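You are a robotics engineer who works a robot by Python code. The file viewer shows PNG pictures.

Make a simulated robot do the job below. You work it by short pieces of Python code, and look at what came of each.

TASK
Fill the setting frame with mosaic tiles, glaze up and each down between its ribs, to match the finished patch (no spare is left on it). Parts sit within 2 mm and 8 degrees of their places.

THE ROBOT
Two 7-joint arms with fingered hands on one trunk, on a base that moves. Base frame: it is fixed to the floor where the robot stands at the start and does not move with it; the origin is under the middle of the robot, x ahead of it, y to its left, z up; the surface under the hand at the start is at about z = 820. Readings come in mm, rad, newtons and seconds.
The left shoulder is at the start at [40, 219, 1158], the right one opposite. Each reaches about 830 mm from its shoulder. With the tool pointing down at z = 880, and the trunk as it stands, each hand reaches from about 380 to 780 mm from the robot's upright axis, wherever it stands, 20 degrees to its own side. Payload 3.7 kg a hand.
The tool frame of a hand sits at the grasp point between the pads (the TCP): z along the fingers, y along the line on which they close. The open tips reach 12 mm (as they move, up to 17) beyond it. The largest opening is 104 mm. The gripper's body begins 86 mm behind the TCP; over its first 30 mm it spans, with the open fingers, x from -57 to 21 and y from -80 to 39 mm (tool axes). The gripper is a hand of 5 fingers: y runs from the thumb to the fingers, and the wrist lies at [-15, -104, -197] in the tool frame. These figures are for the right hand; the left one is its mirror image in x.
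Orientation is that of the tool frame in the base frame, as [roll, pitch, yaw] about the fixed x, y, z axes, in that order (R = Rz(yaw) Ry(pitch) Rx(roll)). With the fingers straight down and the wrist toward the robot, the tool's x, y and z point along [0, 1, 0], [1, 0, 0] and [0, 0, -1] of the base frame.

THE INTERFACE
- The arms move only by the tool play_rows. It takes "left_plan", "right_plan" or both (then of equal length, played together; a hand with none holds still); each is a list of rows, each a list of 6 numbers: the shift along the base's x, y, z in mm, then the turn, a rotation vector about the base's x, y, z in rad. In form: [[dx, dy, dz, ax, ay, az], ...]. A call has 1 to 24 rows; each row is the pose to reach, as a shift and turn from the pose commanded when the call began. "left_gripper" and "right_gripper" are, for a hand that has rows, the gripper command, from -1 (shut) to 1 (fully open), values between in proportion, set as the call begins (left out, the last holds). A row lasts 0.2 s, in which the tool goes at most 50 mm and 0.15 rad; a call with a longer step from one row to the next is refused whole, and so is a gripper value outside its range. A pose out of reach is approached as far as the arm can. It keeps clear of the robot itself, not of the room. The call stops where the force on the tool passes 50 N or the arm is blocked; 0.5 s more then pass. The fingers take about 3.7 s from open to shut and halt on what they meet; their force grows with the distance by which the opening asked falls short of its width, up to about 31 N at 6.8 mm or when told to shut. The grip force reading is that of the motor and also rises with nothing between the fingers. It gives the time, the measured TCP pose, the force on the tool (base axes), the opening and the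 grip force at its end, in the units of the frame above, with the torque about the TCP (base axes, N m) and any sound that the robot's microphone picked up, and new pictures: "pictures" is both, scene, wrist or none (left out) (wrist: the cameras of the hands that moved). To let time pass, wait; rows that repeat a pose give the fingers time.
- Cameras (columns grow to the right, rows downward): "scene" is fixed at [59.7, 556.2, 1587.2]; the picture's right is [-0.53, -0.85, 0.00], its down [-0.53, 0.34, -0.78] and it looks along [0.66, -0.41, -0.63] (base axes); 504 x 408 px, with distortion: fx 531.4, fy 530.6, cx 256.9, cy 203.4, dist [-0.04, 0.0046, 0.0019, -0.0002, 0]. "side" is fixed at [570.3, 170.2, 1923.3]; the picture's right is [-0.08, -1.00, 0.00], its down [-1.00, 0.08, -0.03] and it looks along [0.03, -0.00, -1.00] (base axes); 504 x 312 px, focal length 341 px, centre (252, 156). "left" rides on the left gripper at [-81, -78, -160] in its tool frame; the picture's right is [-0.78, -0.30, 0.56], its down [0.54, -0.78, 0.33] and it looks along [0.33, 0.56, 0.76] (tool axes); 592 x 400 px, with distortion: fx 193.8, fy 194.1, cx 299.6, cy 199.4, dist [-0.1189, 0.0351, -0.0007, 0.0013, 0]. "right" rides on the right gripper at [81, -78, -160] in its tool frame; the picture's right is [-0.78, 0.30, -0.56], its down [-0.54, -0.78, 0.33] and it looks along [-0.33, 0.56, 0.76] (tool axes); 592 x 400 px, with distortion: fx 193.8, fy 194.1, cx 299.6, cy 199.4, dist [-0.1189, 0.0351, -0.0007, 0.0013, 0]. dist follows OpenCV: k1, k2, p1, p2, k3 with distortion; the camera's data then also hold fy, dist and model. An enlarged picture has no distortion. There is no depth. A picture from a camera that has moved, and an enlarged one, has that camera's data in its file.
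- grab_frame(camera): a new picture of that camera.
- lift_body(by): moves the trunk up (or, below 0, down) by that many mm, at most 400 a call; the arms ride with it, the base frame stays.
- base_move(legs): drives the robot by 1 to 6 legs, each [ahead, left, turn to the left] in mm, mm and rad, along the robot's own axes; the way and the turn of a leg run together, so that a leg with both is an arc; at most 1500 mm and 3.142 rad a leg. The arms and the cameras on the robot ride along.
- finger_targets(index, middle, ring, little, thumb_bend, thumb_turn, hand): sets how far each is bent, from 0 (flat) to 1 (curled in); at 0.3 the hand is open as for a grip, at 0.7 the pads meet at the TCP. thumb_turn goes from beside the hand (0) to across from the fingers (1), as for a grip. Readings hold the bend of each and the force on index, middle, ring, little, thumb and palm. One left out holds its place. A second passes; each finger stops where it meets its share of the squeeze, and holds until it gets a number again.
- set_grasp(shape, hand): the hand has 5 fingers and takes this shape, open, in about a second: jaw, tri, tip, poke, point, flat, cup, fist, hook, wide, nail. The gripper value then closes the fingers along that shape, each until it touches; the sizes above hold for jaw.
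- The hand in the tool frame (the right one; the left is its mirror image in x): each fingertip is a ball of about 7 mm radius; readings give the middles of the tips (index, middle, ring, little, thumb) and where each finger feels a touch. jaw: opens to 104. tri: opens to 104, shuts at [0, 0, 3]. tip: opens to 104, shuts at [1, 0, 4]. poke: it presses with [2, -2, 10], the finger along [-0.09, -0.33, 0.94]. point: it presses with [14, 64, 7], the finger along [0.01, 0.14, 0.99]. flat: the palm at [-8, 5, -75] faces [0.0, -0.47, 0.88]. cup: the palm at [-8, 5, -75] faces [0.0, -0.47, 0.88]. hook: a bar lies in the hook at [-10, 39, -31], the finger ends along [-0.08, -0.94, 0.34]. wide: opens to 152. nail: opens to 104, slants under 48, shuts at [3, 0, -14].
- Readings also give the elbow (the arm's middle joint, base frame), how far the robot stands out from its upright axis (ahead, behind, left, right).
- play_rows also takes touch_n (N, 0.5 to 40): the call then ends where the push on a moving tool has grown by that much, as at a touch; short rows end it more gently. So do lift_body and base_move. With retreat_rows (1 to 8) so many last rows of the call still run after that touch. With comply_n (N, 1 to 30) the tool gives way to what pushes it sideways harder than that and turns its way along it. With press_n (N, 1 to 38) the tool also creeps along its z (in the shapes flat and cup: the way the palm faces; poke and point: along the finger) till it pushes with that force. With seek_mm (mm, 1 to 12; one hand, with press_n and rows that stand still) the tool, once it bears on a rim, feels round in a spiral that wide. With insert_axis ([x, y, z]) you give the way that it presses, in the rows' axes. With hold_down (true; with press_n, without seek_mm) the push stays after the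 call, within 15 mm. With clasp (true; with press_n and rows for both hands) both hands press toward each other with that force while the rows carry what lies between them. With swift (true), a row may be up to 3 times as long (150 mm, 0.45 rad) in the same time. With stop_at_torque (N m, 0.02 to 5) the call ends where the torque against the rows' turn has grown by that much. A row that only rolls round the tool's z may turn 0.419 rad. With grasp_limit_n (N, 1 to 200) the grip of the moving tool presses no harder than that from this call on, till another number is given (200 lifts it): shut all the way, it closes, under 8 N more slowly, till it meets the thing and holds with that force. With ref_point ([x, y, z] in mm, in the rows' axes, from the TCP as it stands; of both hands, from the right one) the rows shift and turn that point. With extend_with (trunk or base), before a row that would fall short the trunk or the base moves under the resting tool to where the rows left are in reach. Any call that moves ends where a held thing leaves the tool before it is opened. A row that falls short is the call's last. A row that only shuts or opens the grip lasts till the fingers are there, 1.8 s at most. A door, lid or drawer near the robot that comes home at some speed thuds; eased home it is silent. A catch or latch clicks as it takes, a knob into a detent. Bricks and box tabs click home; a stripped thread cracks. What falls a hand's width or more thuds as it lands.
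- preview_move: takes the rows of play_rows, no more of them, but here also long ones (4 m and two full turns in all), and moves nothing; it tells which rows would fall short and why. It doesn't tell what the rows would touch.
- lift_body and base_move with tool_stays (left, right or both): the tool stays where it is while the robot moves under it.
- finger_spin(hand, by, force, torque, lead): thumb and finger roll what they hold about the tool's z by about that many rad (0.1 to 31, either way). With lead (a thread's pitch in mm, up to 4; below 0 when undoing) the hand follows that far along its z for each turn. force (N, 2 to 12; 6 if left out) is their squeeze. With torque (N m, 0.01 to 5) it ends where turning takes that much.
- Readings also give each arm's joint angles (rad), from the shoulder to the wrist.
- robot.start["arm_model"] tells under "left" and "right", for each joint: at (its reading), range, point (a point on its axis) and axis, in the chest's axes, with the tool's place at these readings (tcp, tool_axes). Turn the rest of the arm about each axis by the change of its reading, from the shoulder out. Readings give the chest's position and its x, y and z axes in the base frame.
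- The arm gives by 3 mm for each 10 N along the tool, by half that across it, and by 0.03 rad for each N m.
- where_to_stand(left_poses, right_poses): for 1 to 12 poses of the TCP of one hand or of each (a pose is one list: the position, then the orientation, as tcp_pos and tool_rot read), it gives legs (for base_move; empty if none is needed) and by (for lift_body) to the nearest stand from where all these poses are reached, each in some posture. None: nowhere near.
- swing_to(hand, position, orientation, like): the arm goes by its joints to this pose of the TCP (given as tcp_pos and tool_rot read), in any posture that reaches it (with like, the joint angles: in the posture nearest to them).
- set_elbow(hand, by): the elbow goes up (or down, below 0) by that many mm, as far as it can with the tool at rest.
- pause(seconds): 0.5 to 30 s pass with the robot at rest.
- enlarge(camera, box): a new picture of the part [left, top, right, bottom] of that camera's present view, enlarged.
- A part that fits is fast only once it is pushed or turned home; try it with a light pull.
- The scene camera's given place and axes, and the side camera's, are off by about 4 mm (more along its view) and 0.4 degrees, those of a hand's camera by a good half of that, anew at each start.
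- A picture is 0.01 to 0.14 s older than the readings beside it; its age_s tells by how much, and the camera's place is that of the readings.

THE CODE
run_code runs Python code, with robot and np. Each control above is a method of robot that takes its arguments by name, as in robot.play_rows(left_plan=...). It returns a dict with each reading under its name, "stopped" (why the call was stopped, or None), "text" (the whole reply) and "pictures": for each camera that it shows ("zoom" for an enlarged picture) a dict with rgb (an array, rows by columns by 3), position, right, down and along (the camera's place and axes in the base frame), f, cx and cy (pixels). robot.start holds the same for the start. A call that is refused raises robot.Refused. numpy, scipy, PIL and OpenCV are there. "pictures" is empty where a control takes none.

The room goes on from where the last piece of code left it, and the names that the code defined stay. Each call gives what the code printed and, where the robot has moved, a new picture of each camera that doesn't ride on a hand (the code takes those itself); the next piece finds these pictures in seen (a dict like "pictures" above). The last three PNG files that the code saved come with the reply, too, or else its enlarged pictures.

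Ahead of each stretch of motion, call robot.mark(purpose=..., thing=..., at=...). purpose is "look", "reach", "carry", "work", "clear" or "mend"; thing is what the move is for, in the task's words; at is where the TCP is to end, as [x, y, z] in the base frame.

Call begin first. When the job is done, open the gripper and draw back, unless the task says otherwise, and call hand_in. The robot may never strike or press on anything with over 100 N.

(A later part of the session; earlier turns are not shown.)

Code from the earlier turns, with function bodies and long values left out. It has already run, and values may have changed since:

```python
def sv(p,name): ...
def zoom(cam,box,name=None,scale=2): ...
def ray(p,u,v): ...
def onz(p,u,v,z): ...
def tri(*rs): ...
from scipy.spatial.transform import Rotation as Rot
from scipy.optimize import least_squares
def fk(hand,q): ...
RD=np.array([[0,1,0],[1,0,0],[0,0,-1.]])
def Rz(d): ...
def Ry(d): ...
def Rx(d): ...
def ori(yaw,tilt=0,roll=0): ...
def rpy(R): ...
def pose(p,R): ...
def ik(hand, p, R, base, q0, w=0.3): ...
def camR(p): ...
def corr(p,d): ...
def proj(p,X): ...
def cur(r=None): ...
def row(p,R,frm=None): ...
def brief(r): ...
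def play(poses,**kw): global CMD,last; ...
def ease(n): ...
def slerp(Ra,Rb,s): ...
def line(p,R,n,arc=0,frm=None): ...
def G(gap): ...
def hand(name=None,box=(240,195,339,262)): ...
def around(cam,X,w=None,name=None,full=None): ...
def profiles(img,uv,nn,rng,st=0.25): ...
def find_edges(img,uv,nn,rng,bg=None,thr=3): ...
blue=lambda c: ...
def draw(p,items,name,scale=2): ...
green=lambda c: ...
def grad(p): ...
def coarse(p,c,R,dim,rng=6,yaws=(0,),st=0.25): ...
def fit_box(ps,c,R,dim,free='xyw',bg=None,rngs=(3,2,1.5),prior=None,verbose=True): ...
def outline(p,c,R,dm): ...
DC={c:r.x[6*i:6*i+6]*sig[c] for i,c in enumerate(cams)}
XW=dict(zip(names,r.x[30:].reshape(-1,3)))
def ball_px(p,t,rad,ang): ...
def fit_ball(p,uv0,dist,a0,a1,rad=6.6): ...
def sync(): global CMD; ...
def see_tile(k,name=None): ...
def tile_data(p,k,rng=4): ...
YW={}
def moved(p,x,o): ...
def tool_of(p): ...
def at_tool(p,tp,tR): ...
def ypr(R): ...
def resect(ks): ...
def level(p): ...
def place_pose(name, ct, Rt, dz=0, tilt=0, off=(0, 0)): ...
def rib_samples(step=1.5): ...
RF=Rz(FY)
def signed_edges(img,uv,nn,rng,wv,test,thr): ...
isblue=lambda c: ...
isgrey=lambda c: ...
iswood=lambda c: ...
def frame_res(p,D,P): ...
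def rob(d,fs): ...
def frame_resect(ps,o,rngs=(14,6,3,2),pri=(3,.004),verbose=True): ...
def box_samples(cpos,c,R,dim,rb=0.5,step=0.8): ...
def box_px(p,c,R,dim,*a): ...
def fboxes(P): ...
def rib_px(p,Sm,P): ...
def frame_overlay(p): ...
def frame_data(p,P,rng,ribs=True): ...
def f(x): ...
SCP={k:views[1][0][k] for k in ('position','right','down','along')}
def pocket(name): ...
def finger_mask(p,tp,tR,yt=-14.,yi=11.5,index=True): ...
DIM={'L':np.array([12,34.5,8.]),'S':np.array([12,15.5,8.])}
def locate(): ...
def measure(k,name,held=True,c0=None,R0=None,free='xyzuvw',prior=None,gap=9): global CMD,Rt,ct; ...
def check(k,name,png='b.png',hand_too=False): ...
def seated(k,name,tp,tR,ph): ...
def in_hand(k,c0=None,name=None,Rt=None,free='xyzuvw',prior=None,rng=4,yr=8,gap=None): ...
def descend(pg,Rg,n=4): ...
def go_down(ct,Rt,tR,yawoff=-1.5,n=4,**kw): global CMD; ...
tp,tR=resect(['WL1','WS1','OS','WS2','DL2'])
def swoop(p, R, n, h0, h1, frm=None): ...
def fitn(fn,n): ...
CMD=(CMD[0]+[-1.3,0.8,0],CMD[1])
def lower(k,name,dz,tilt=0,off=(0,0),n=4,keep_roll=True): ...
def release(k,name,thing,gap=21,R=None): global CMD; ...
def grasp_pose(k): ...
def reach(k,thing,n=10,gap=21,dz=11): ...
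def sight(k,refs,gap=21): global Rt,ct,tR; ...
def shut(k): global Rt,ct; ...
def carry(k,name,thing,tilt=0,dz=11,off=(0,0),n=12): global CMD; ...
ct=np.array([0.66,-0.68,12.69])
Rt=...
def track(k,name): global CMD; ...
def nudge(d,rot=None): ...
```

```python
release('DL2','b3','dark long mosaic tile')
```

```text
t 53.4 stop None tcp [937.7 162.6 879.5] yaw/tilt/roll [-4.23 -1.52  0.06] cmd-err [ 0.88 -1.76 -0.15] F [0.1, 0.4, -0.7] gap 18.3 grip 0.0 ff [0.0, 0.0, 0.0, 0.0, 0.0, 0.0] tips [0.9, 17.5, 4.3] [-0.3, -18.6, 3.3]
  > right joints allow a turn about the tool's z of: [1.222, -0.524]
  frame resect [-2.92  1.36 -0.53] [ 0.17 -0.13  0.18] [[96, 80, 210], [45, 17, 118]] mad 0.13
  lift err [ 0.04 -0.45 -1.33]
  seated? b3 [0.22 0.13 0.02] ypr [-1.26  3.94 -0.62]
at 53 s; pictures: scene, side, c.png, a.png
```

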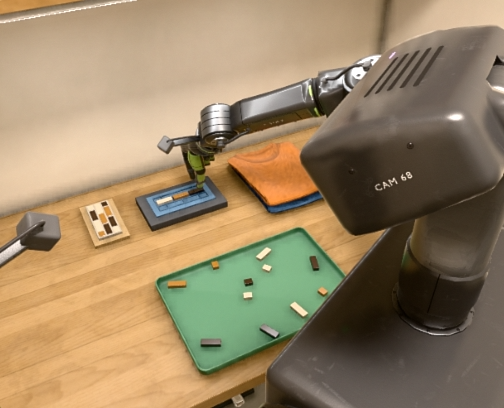

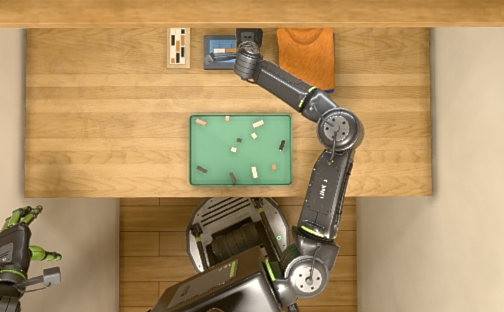

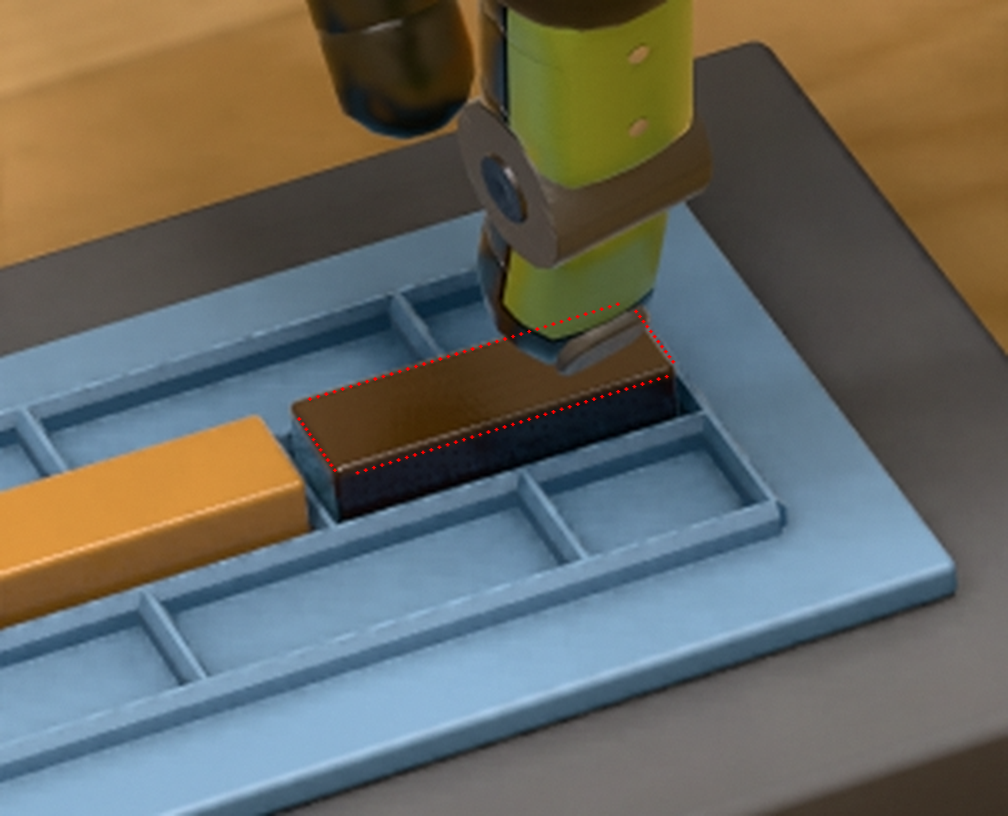

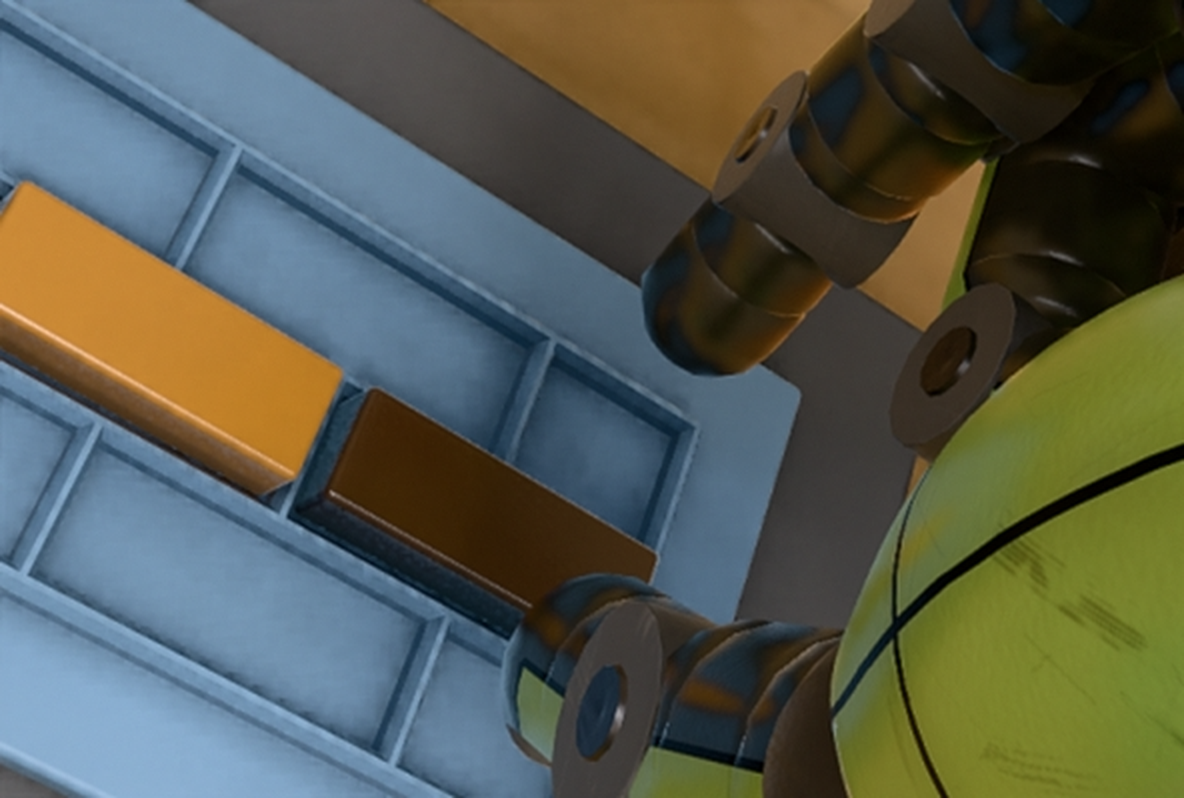

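```python
pg,Rg=grasp_pose('WL3')
pv=robot.preview_move(right_plan=[row(p,R,CMD) for p,R in fitn(lambda n:swoop(pg+[0,0,11],Rg,n,2,20),10)]+[row(pg,Rg,CMD)]); print(pv['text'])
def resect(ks):
    full=robot.grab_frame(camera='right')['pictures']['right']; O=[]
    pf_=corr(full,DC['right']); tp,tR=tool_of(pf_)
    for k in ks:
        u,v=proj(pf_,XW[k])[0]
        if not(50<u<560 and 25<v<375): continue
        p=corr(around('right',XW[k],full=full),DC['right']); top,yw=tile_data(p,k); O.append((p,XW[k],proj(p,top)[0],k))
    r=least_squares(lambda x:np.r_[np.concatenate([rob(proj(moved(p,x,tp),X)[0]-uv,2.0) for p,X,uv,k in O]),x[:3]/1.5,x[3:]/.002],np.zeros(6),x_scale=[1,1,1,.005,.005,.005])
    out=tp+r.x[:3],Rot.from_rotvec(r.x[3:]).as_matrix()@tR
    print('  read',cur()[0],'by cam',tp,'true',out[0],ypr(out[1]),{k:(proj(moved(p,r.x,tp),X)[0]-uv).round(1).tolist() for p,X,uv,k in O})
    sv(full,'b.png')
    return out
if 'every row' in pv['text']:
    reach('WL3','white long mosaic tile')
    sight('WL3',['WL3','DL3','DL4','WS2','WL1','WS1','DS','OS_sp'])
```

```text
every row is in reach
right fingertips at the last pose, as now bent (base frame): [[551.0, 141.0, 832.0], [539.0, 161.0, 884.0], [523.0, 163.0, 893.0], [511.0, 163.0, 899.0], [546.0, 177.0, 834.0]]
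t 56.9 stop None tcp [548.9 158.6 848. ] yaw/tilt/roll [-83.07  -0.49  -0.17] cmd-err [ 1.13 -0.61  0.67] F [-0.5, 0.5, 0.2] gap 18.3 grip 0.1 ff [0.1, 0.0, 0.0, 0.1, 0.1, 0.1] tips [0.9, 17.5, 4.3] [-0.3, -18.6, 3.3]
  > right joints allow a turn about the tool's z of: [3.316, -0.698]
  read [548.9 158.6 848. ] by cam [547.06 157.7  849.85] true [549.26 158.43 848.9 ] [-83.21  -0.57  -0.25] {'WL3': [1.4, -0.1], 'DL4': [-0.7, -0.4], 'WS2': [0.1, 0.1], 'WL1': [0.1, 0.0], 'WS1': [0.2, 0.7], 'DS': [-0.9, -0.3]}
  by map [-2.53 -1.37 24.11]
  fit c [ -1.78  -2.1  -23.64] ypr [1.39 0.56 0.26] dim [12.  34.5  8. ] n [112] mad 0.06
  tile in tool [-2.1  -1.78 23.64]
  fit c [ -1.57  -2.27 -24.11] ypr [1.44 0.56 0.26] dim [12.  34.5  8. ] n [112] mad 0.06
  tile in tool [-2.27 -1.57 24.11]
at 57 s; pictures: scene, side, b.png, a.png
```

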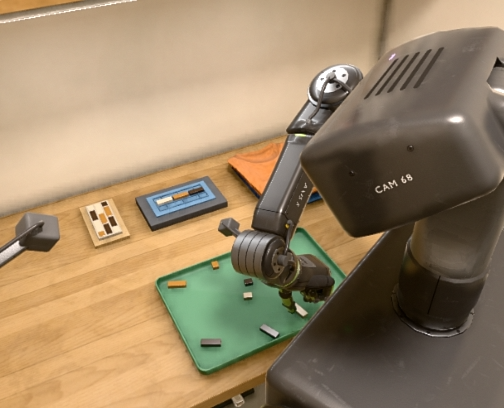

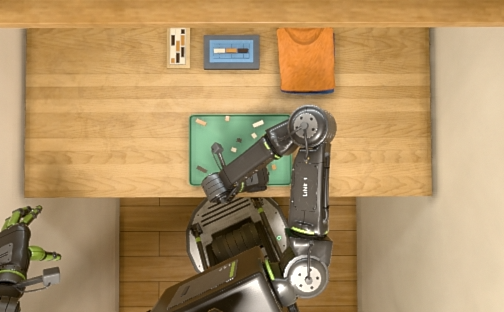

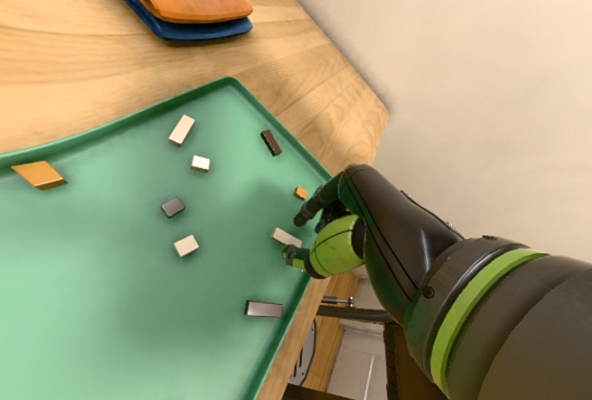

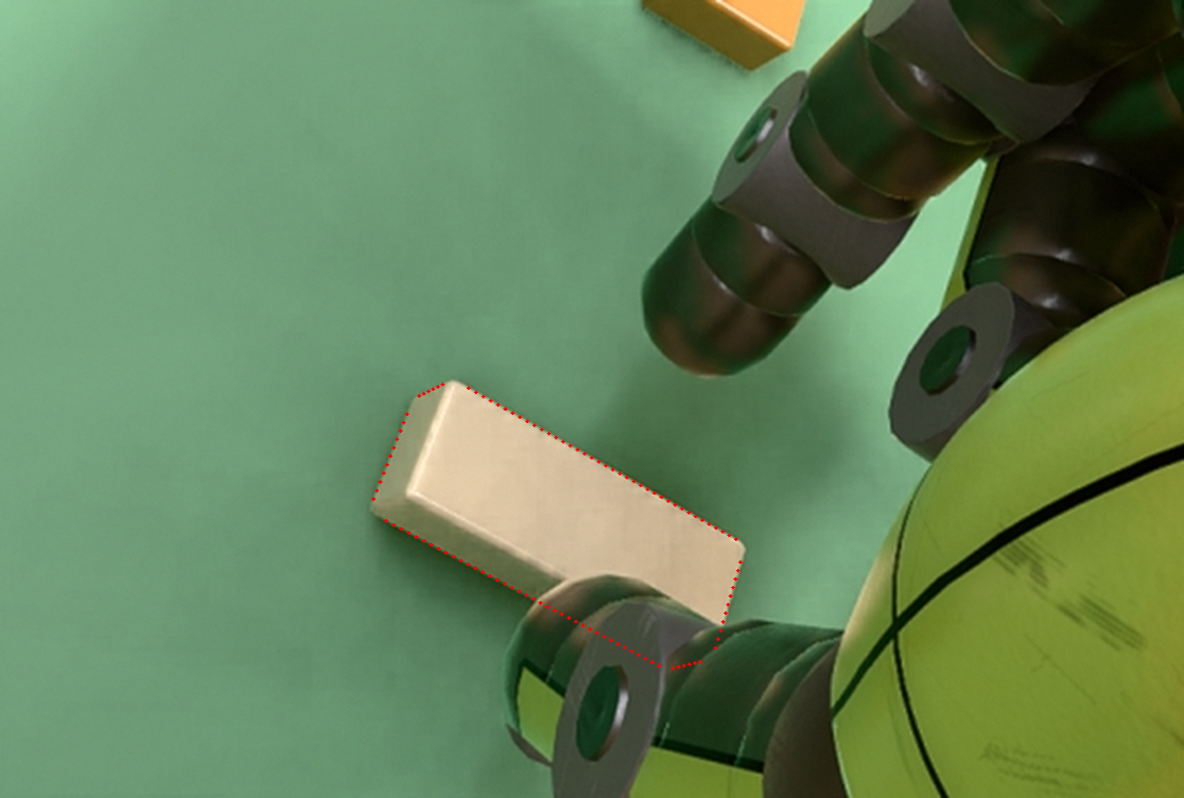

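```python
PIN=np.array([-0.3,-0.8,11.5])
ct=ct+[0.1,-0.1,-0.25]
go_down(ct,Rt,tR,n=3)
c1=sight('WL3',['WL3','DL3','DL4','WS2','WL1','WS1','DS','OS_sp'])
ct=(ct+c1)/2
if 10.6<ct[2]<12.1 and abs(ct[1]+0.8)<2.6 and abs(ct[0])<2.5:
    if shut('WL3'): carry('WL3','c3','white long mosaic tile',tilt=-15,dz=12,off=(-1.7,0))
```

```text
t 58.7 stop None tcp [548.  158.2 836.5] yaw/tilt/roll [-83.01  -0.09  -0.  ] cmd-err [ 1.14 -0.85  0.86] F [-0.2, 0.9, 1.9] gap 20.4 grip 0.0 ff [0.0, 0.0, 0.1, 0.0, 1.6, 0.1] tips [0.0, 17.4, 4.5] [-1.5, -17.8, 3.0]
  > right_touch: [-, -, -, -, [2.8, -22.6, 12.0]]
  > right joints allow a turn about the tool's z of: [3.316, -0.698]
  read [548.  158.2 836.5] by cam [546.16 157.43 837.5 ] true [547.65 158.22 836.37] [-83.08  -0.07  -0.07] {'WL3': [0.6, 0.1], 'DL4': [0.2, -0.8], 'WS2': [-1.0, -0.6], 'WL1': [1.0, -0.2], 'WS1': [0.5, 0.3], 'DS': [-2.3, 2.2]}
  by map [-0.99 -1.17 11.59]
  fit c [ -1.57  -0.64 -10.87] ypr [1.4  0.07 0.08] dim [12.  34.5  8. ] n [123] mad 0.08
  tile in tool [-0.64 -1.57 10.87]
  fit c [ -1.22  -0.92 -11.59] ypr [1.48 0.07 0.08] dim [12.  34.5  8. ] n [123] mad 0.1
  tile in tool [-0.92 -1.22 11.59]
t 59.9 stop None tcp [548.2 157.8 836.8] yaw/tilt/roll [-83.01  -0.21   0.11] cmd-err [ 1.34 -1.25  1.16] F [0.5, 0.1, 2.2] gap 4.6 grip 3.7 ff [6.0, 0.0, 0.0, 0.0, 4.5, 0.0] tips [1.5, 11.6, 4.9] [0.3, -11.5, 3.3]
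  > right_mean force: [-0.04, -0.41, 2.14]
  > right_touch: [[2.2, 8.4, 7.2], -, -, -, [-0.5, -5.0, 5.5]]
  > right joints allow a turn about the tool's z of: [3.316, -0.698]
  fit c [  0.32  -0.55 -11.23] ypr [3.47 0.07 0.08] dim [12.  34.5  8. ] n [88] mad 0.07
  tile in tool [-0.55  0.32 11.23]
t 64.7 stop None tcp [916.2 185.1 866.2] yaw/tilt/roll [ -8.37 -14.93   0.95] cmd-err [-0.71 -1.02 -0.16] F [-0.1, 0.0, -0.2] gap 4.0 grip 2.9 ff [4.2, 0.0, 0.0, 0.1, 3.7, 0.0] tips [0.9, 10.7, 4.3] [0.9, -10.9, 3.5]
  > right_touch: [[0.7, 5.8, 6.2], -, -, -, [0.2, -5.5, 6.1]]
  > right joints allow a turn about the tool's z of: [1.745, -0.873]
  frame resect [-3.08  0.16 -0.25] [-0.   -0.01  0.07] [[96, 112, 160], [28, 11, 93]] mad 0.11
  tool [914.73 185.46 865.68] [ -8.37 -14.83   1.03] | tile vs pocket [-3.76 -0.01 11.14] ypr [ -4.21 -16.94   1.13] in tool [ 0.26  0.33 11.41] [93, 63]
at 65 s; pictures: scene, side, c.png, a.png, b.png
```

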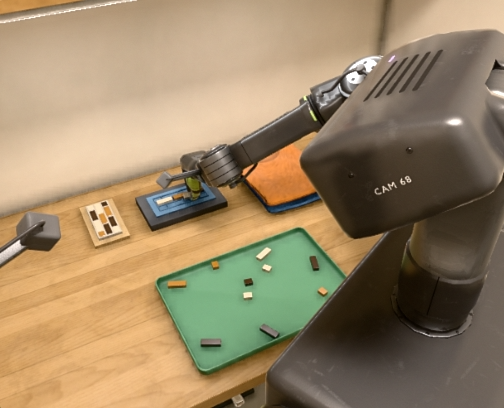

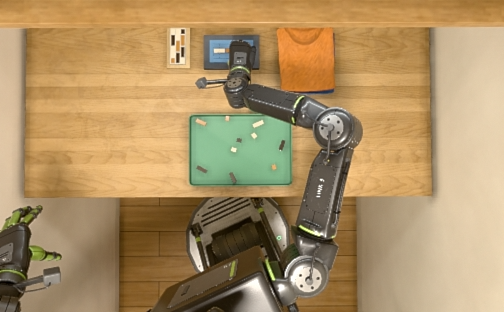

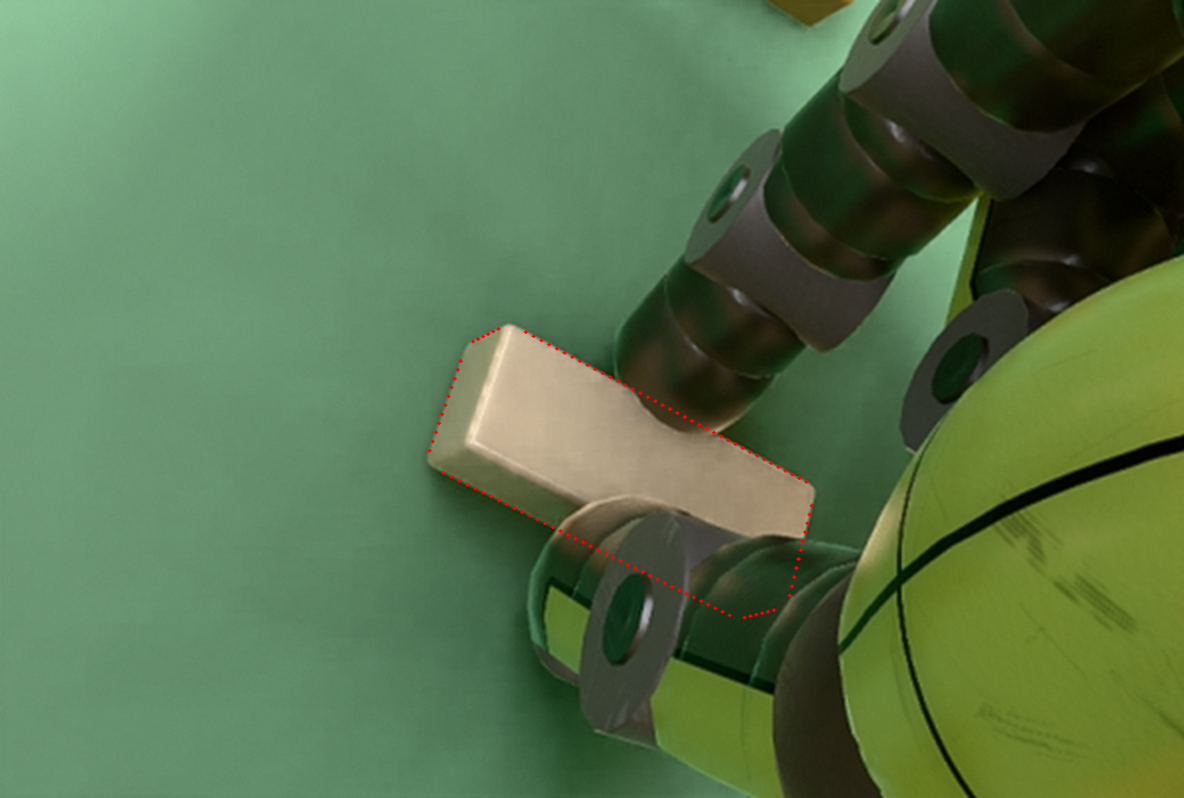

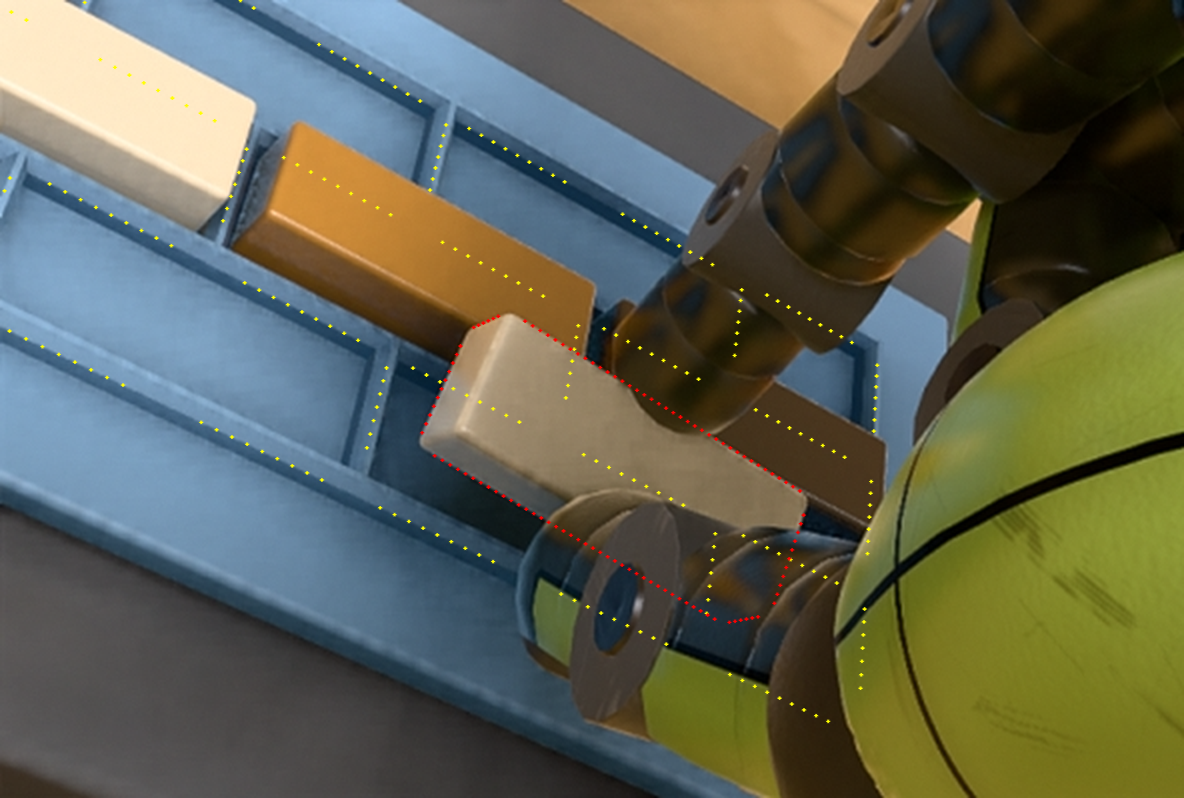

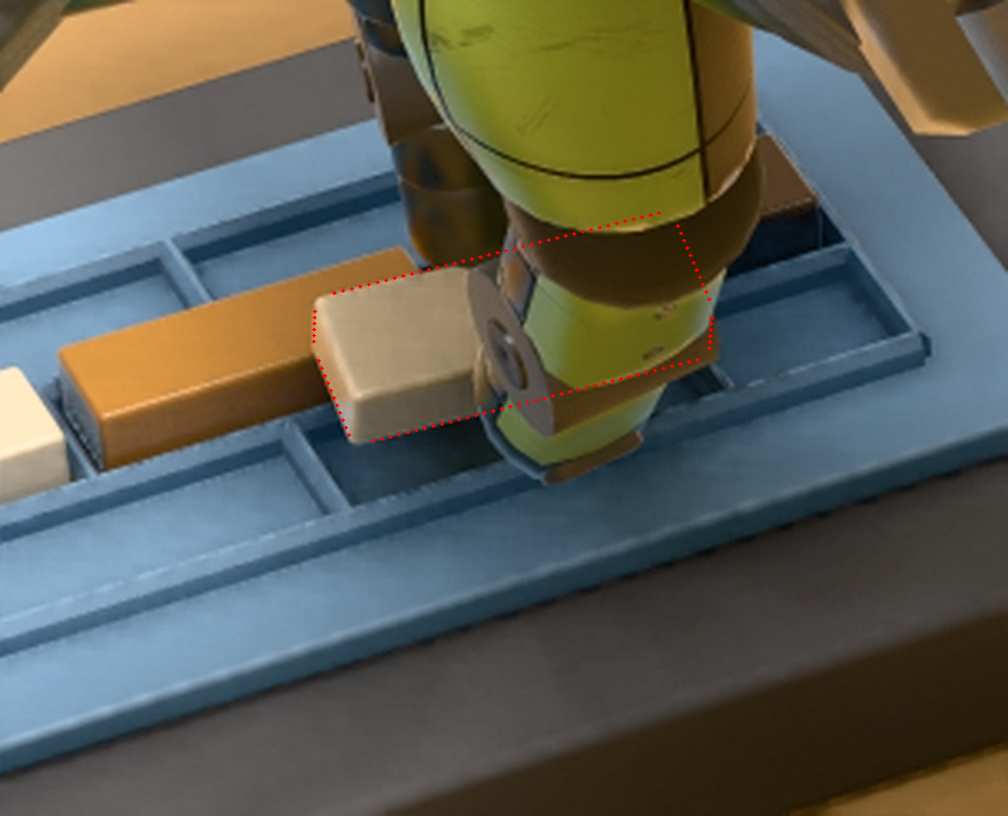

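```python
def lower(k,name,dz,off=(0,0),n=4,dt=0):
    p0,Ra=CMD; e=Rot.from_matrix(RF.T@Ra@Rt).as_euler('ZYX',degrees=True)
    R=RF@Ry(e[1]+dt)@Rx(e[2]*0.3)@Rt.T
    pp=pocket(name)+RF@[off[0],off[1],dz]-R@ct
    print('  move',RF.T@(pp-p0))
    play(descend(pp,R,n)); return track(k,name)
lower('xL','c3',4.6,off=(-1.7,0));
```

```text
move [ 2.09 -0.07 -6.54]
t 65.9 stop None tcp [919.3 186.4 859. ] yaw/tilt/roll [ -4.2  -14.99   0.12] cmd-err [ 2.5   1.17 -0.14] F [-0.3, -0.3, 0.4] gap 4.0 grip 2.6 ff [5.3, 0.1, 0.0, 0.1, 3.9, 0.1] tips [0.9, 10.7, 4.3] [0.9, -10.9, 3.5]
  > right_touch: [[1.0, 7.9, 7.7], -, -, -, [0.9, -5.9, 6.0]]
  > right joints allow a turn about the tool's z of: [1.745, -0.698]
  frame resect [-3.23 -0.4  -0.45] [0.12 0.   0.13] [[89, 111, 151], [21, 9, 88]] mad 0.11
  tool [916.36 186.9  858.99] [ -4.14 -14.94   0.37] | tile vs pocket [-2.25  1.65  4.46] ypr [  0.05 -17.05   0.47]
  bottom corners [[4.6, 18.9, 6.5], [4.7, -15.6, 6.3], [-6.9, 18.9, 3.0], [-6.8, -15.6, 2.7]]
at 66 s; pictures: scene, side, a.png, b.png
```

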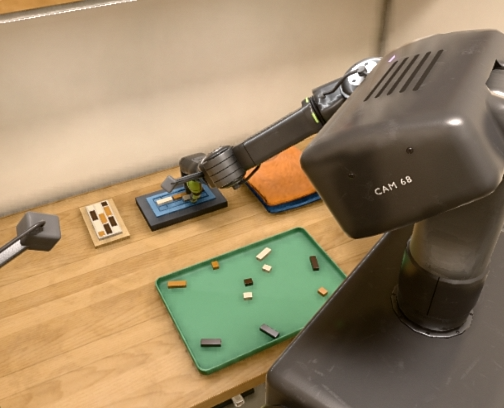

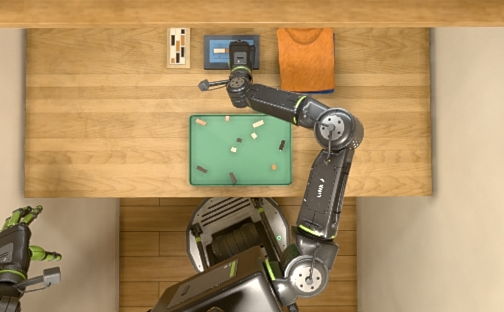

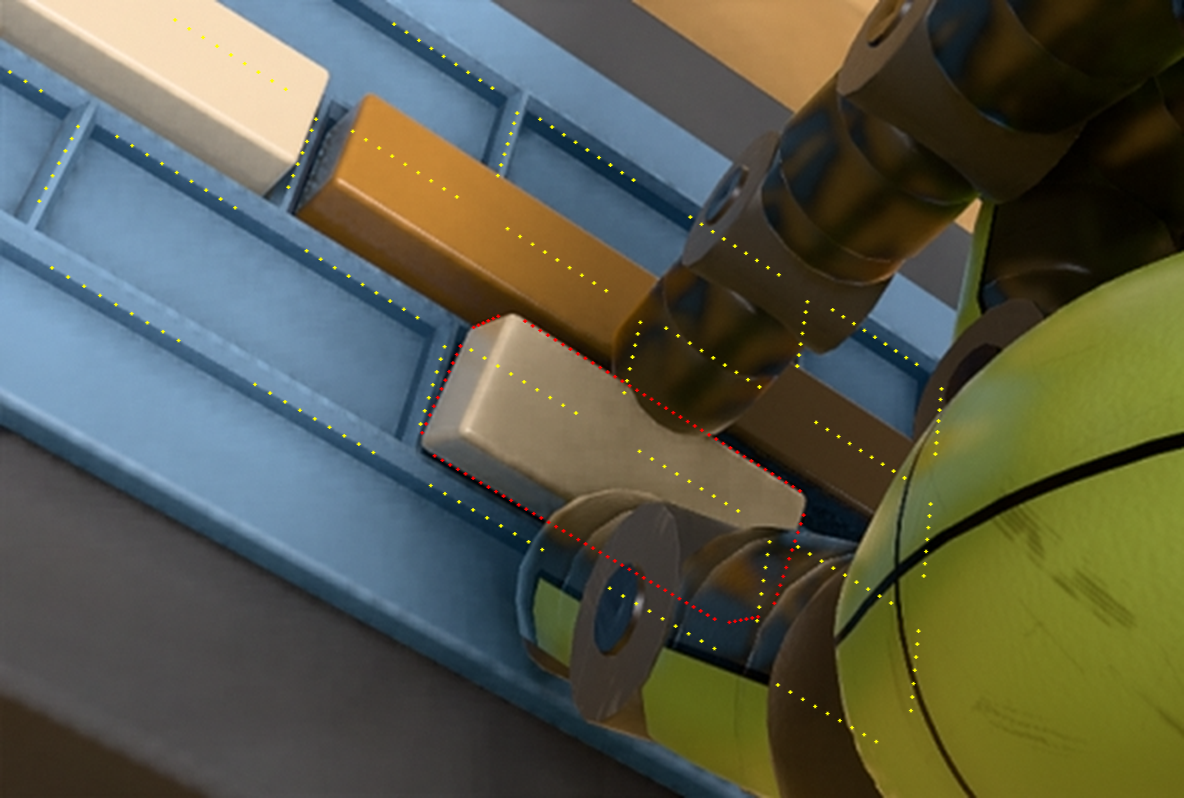

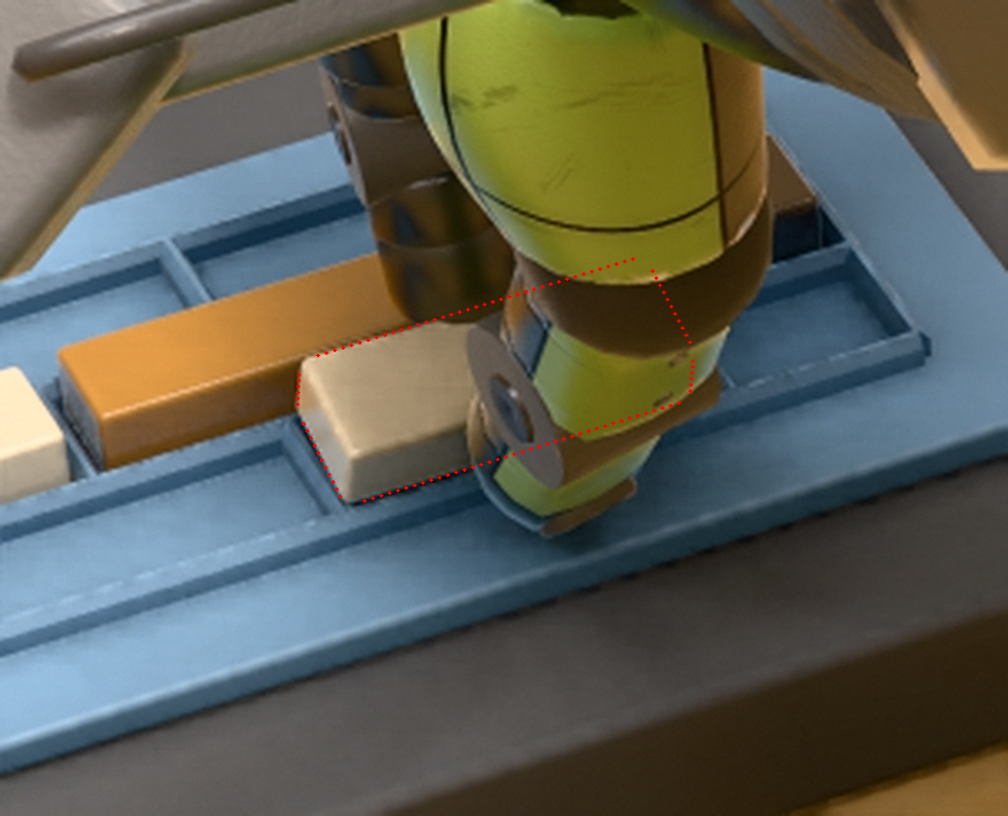

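```python
nudge([0.0,-1.4,0.0]); d=track('xL','c3')
if abs(d[1])<0.6 and -2.5<d[0]<-1.3:
    release('WL3','c3','white long mosaic tile',R=ori(-10,-8))
```

```text
t 66.4 stop None tcp [919.  185.9 859. ] yaw/tilt/roll [ -4.12 -15.05   0.24] cmd-err [2.74 0.4  0.01] F [1.0, 0.9, 0.5] gap 4.0 grip 2.6 ff [4.9, 0.1, 0.0, 0.0, 3.8, 0.0] tips [0.9, 10.7, 4.3] [0.9, -10.9, 3.5]
  > right_touch: [[1.9, 7.6, 4.8], -, -, -, [1.0, -5.7, 6.4]]
  > right joints allow a turn about the tool's z of: [1.745, -0.698]
  frame resect [-3.62  1.59  0.6 ] [ 0.06 -0.05  0.16] [[89, 110, 150], [20, 9, 89]] mad 0.09
  tool [916.37 186.79 858.97] [ -4.15 -14.94   0.35] | tile vs pocket [-2.23  1.54  4.44] ypr [  0.03 -17.05   0.45]
  bottom corners [[4.6, 18.8, 6.5], [4.7, -15.7, 6.2], [-6.8, 18.8, 3.0], [-6.7, -15.7, 2.7]]
at 67 s; pictures: scene, side, a.png, b.png
```

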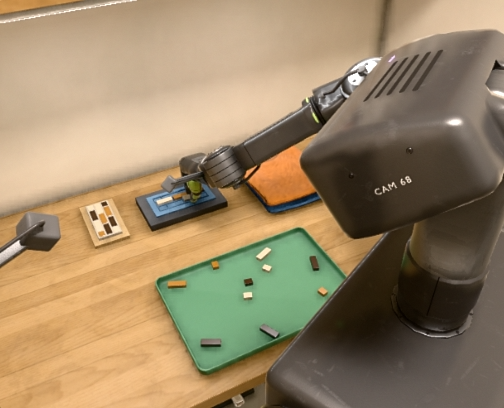

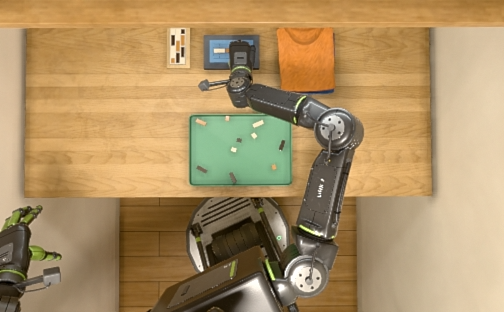

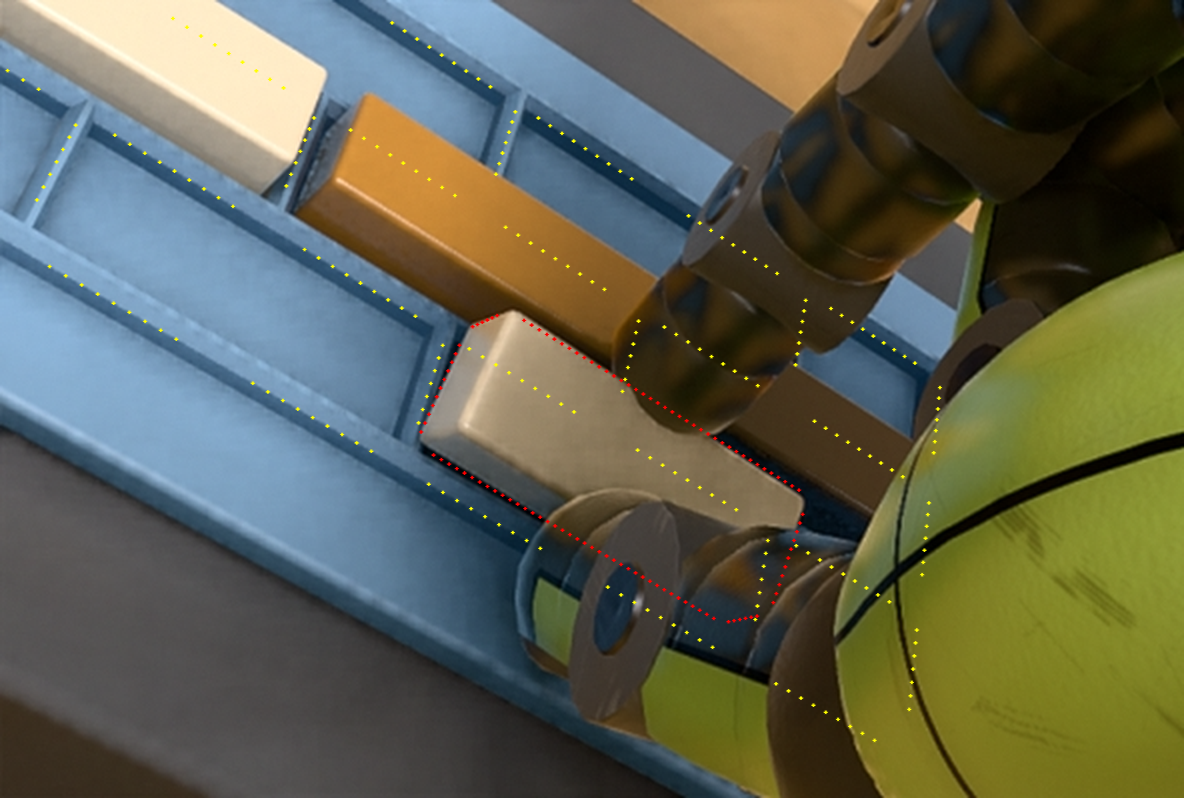

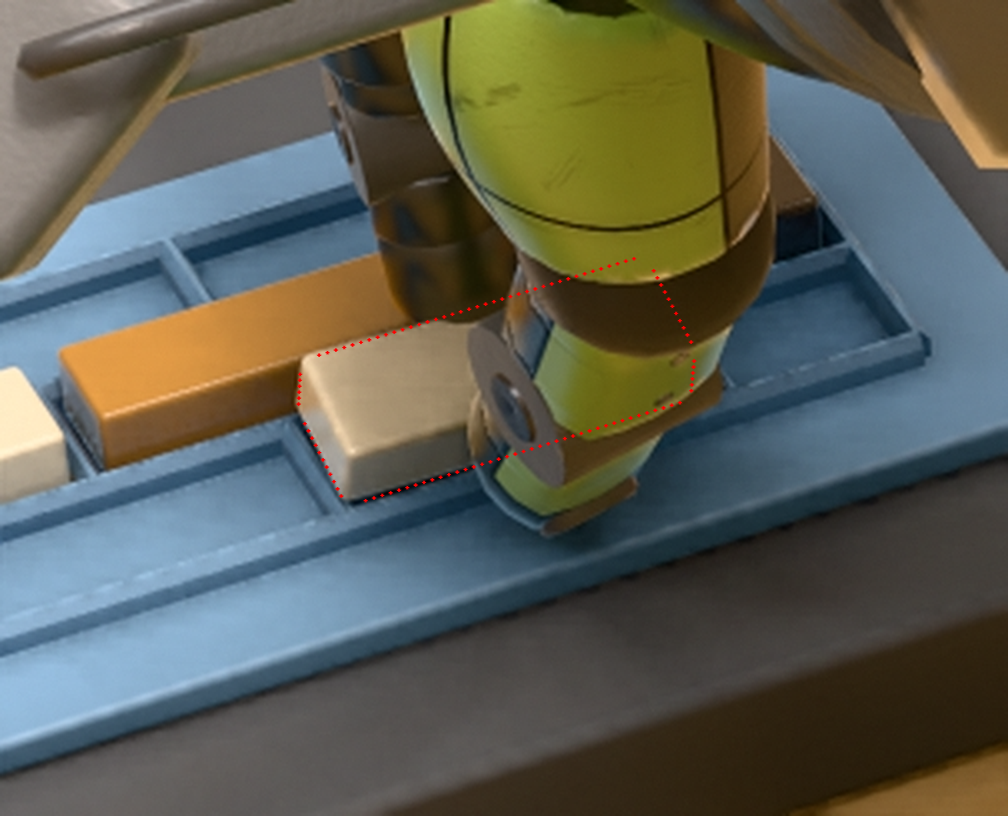

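```python
nudge([0.0,-1.4,0.2]); d=track('xL','c3')
if abs(d[1])<0.6 and -2.5<d[0]<-1.3:
    release('WL3','c3','white long mosaic tile',R=ori(-10,-8))
```

```text
t 67.3 stop None tcp [917.5 183.8 858. ] yaw/tilt/roll [ -4.22 -15.05   0.18] cmd-err [ 1.23 -1.6  -1.17] F [0.1, 0.6, -0.2] gap 4.0 grip 3.1 ff [4.1, 0.0, 0.0, 0.1, 3.7, 0.1] tips [0.9, 10.7, 4.3] [0.9, -10.9, 3.5]
  > right_touch: [[1.0, 6.2, 4.9], -, -, -, [1.6, -5.5, 6.3]]
  > right joints allow a turn about the tool's z of: [1.745, -0.698]
  frame resect [-3.05  0.86 -0.57] [0.12 0.   0.18] [[90, 109, 153], [22, 9, 96]] mad 0.11
  tool [916.26 184.54 859.49] [ -4.15 -14.9    0.37] | tile vs pocket [-2.18 -0.71  4.95] ypr [  0.03 -17.01   0.47]
  bottom corners [[4.7, 16.6, 7.0], [4.8, -17.9, 6.7], [-6.8, 16.6, 3.5], [-6.7, -17.9, 3.2]]
at 67 s; pictures: scene, side, a.png, b.png
```

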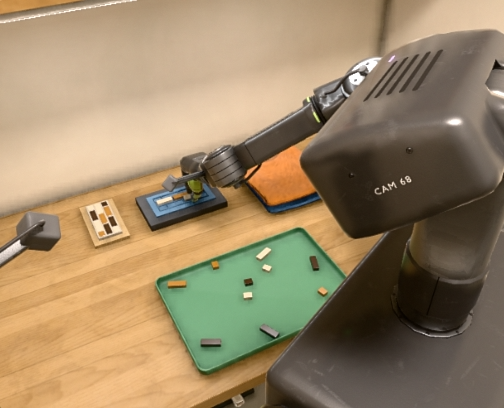

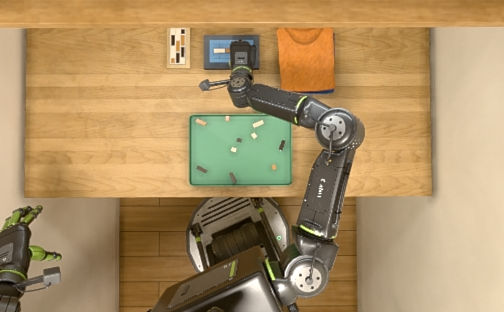

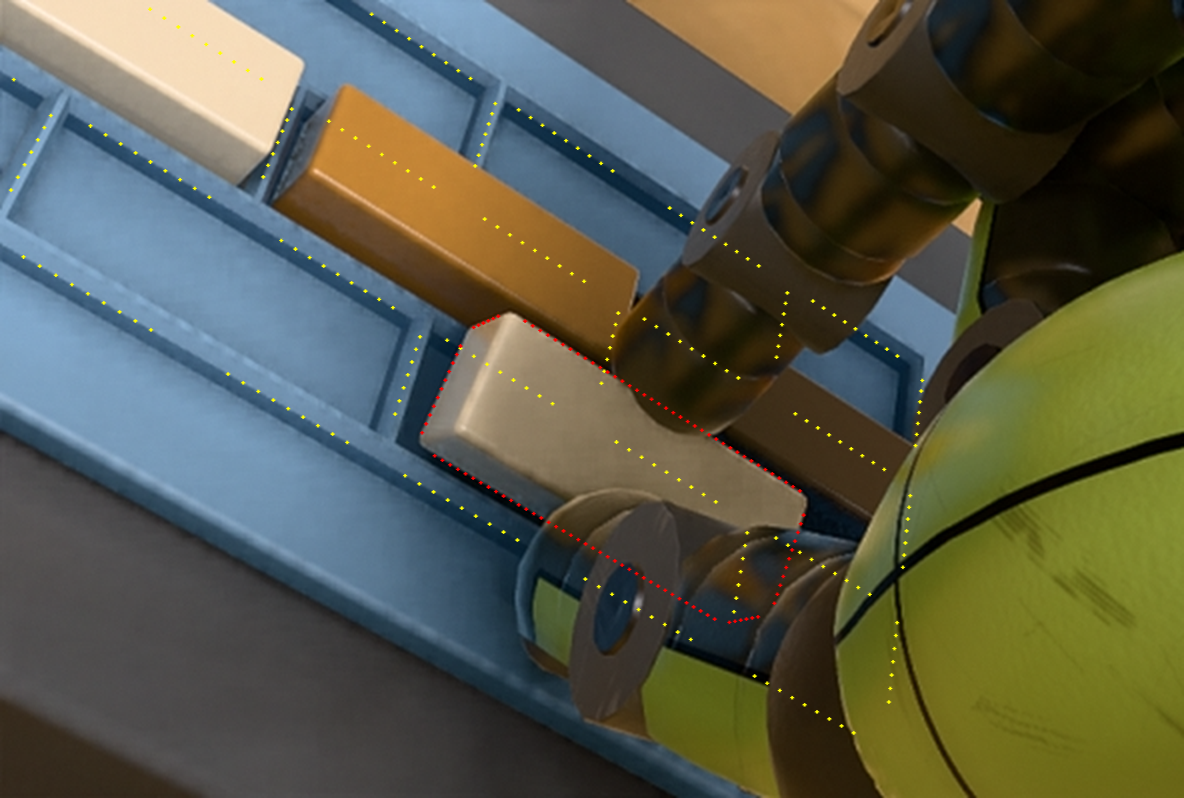

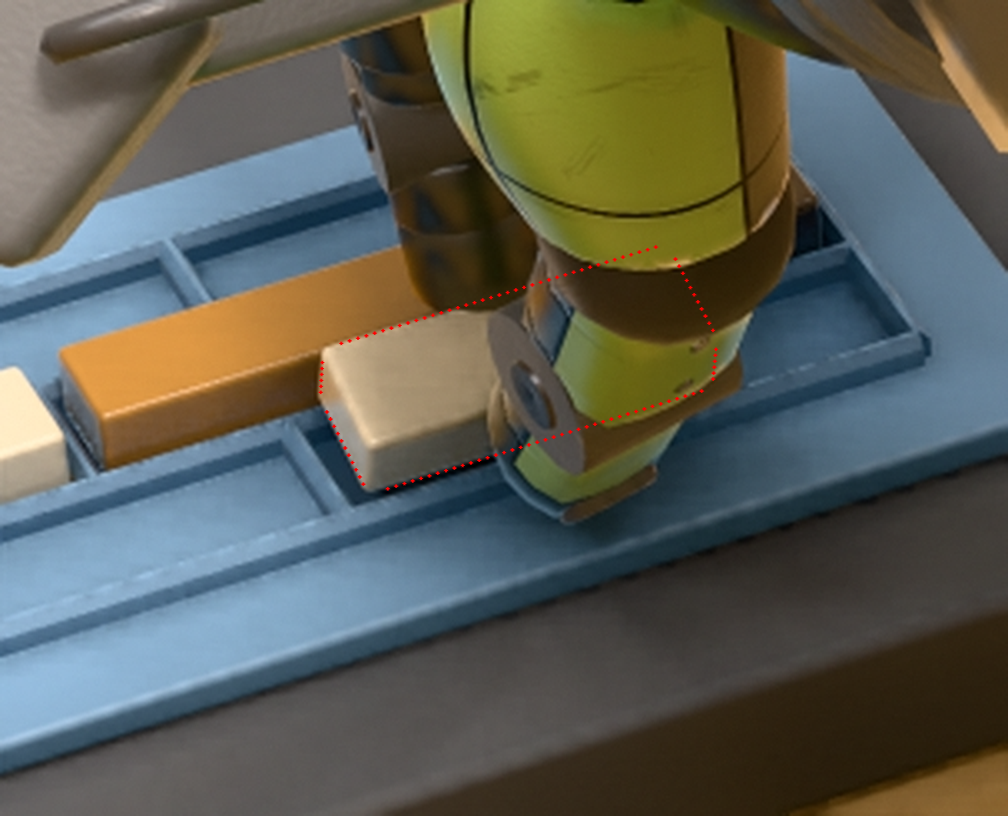

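```python
release('WL3','c3','white long mosaic tile',R=ori(-10,-8))
```

```text
t 69.2 stop None tcp [918.3 182.7 877.6] yaw/tilt/roll [-8.47 -9.49 -0.35] cmd-err [ 2.04 -1.84 -1.89] F [-0.6, -1.0, -0.4] gap 22.2 grip 0.1 ff [0.0, 0.0, 0.0, 0.1, 0.0, 0.0] tips [0.5, 18.2, 3.9] [0.1, -18.6, 3.5]
  > right joints allow a turn about the tool's z of: [1.571, -0.698]
  frame resect [-1.49  0.73  1.7 ] [ 0.15 -0.14  0.11] [[112, 110, 179], [48, 14, 111]] mad 0.13
  lift err [ 0.16 -1.03 -0.83]
  seated? c3 [-0.06 -0.62  0.34] ypr [-0.16  0.93 -0.42]
at 69 s; pictures: scene, side, c.png, a.png
```

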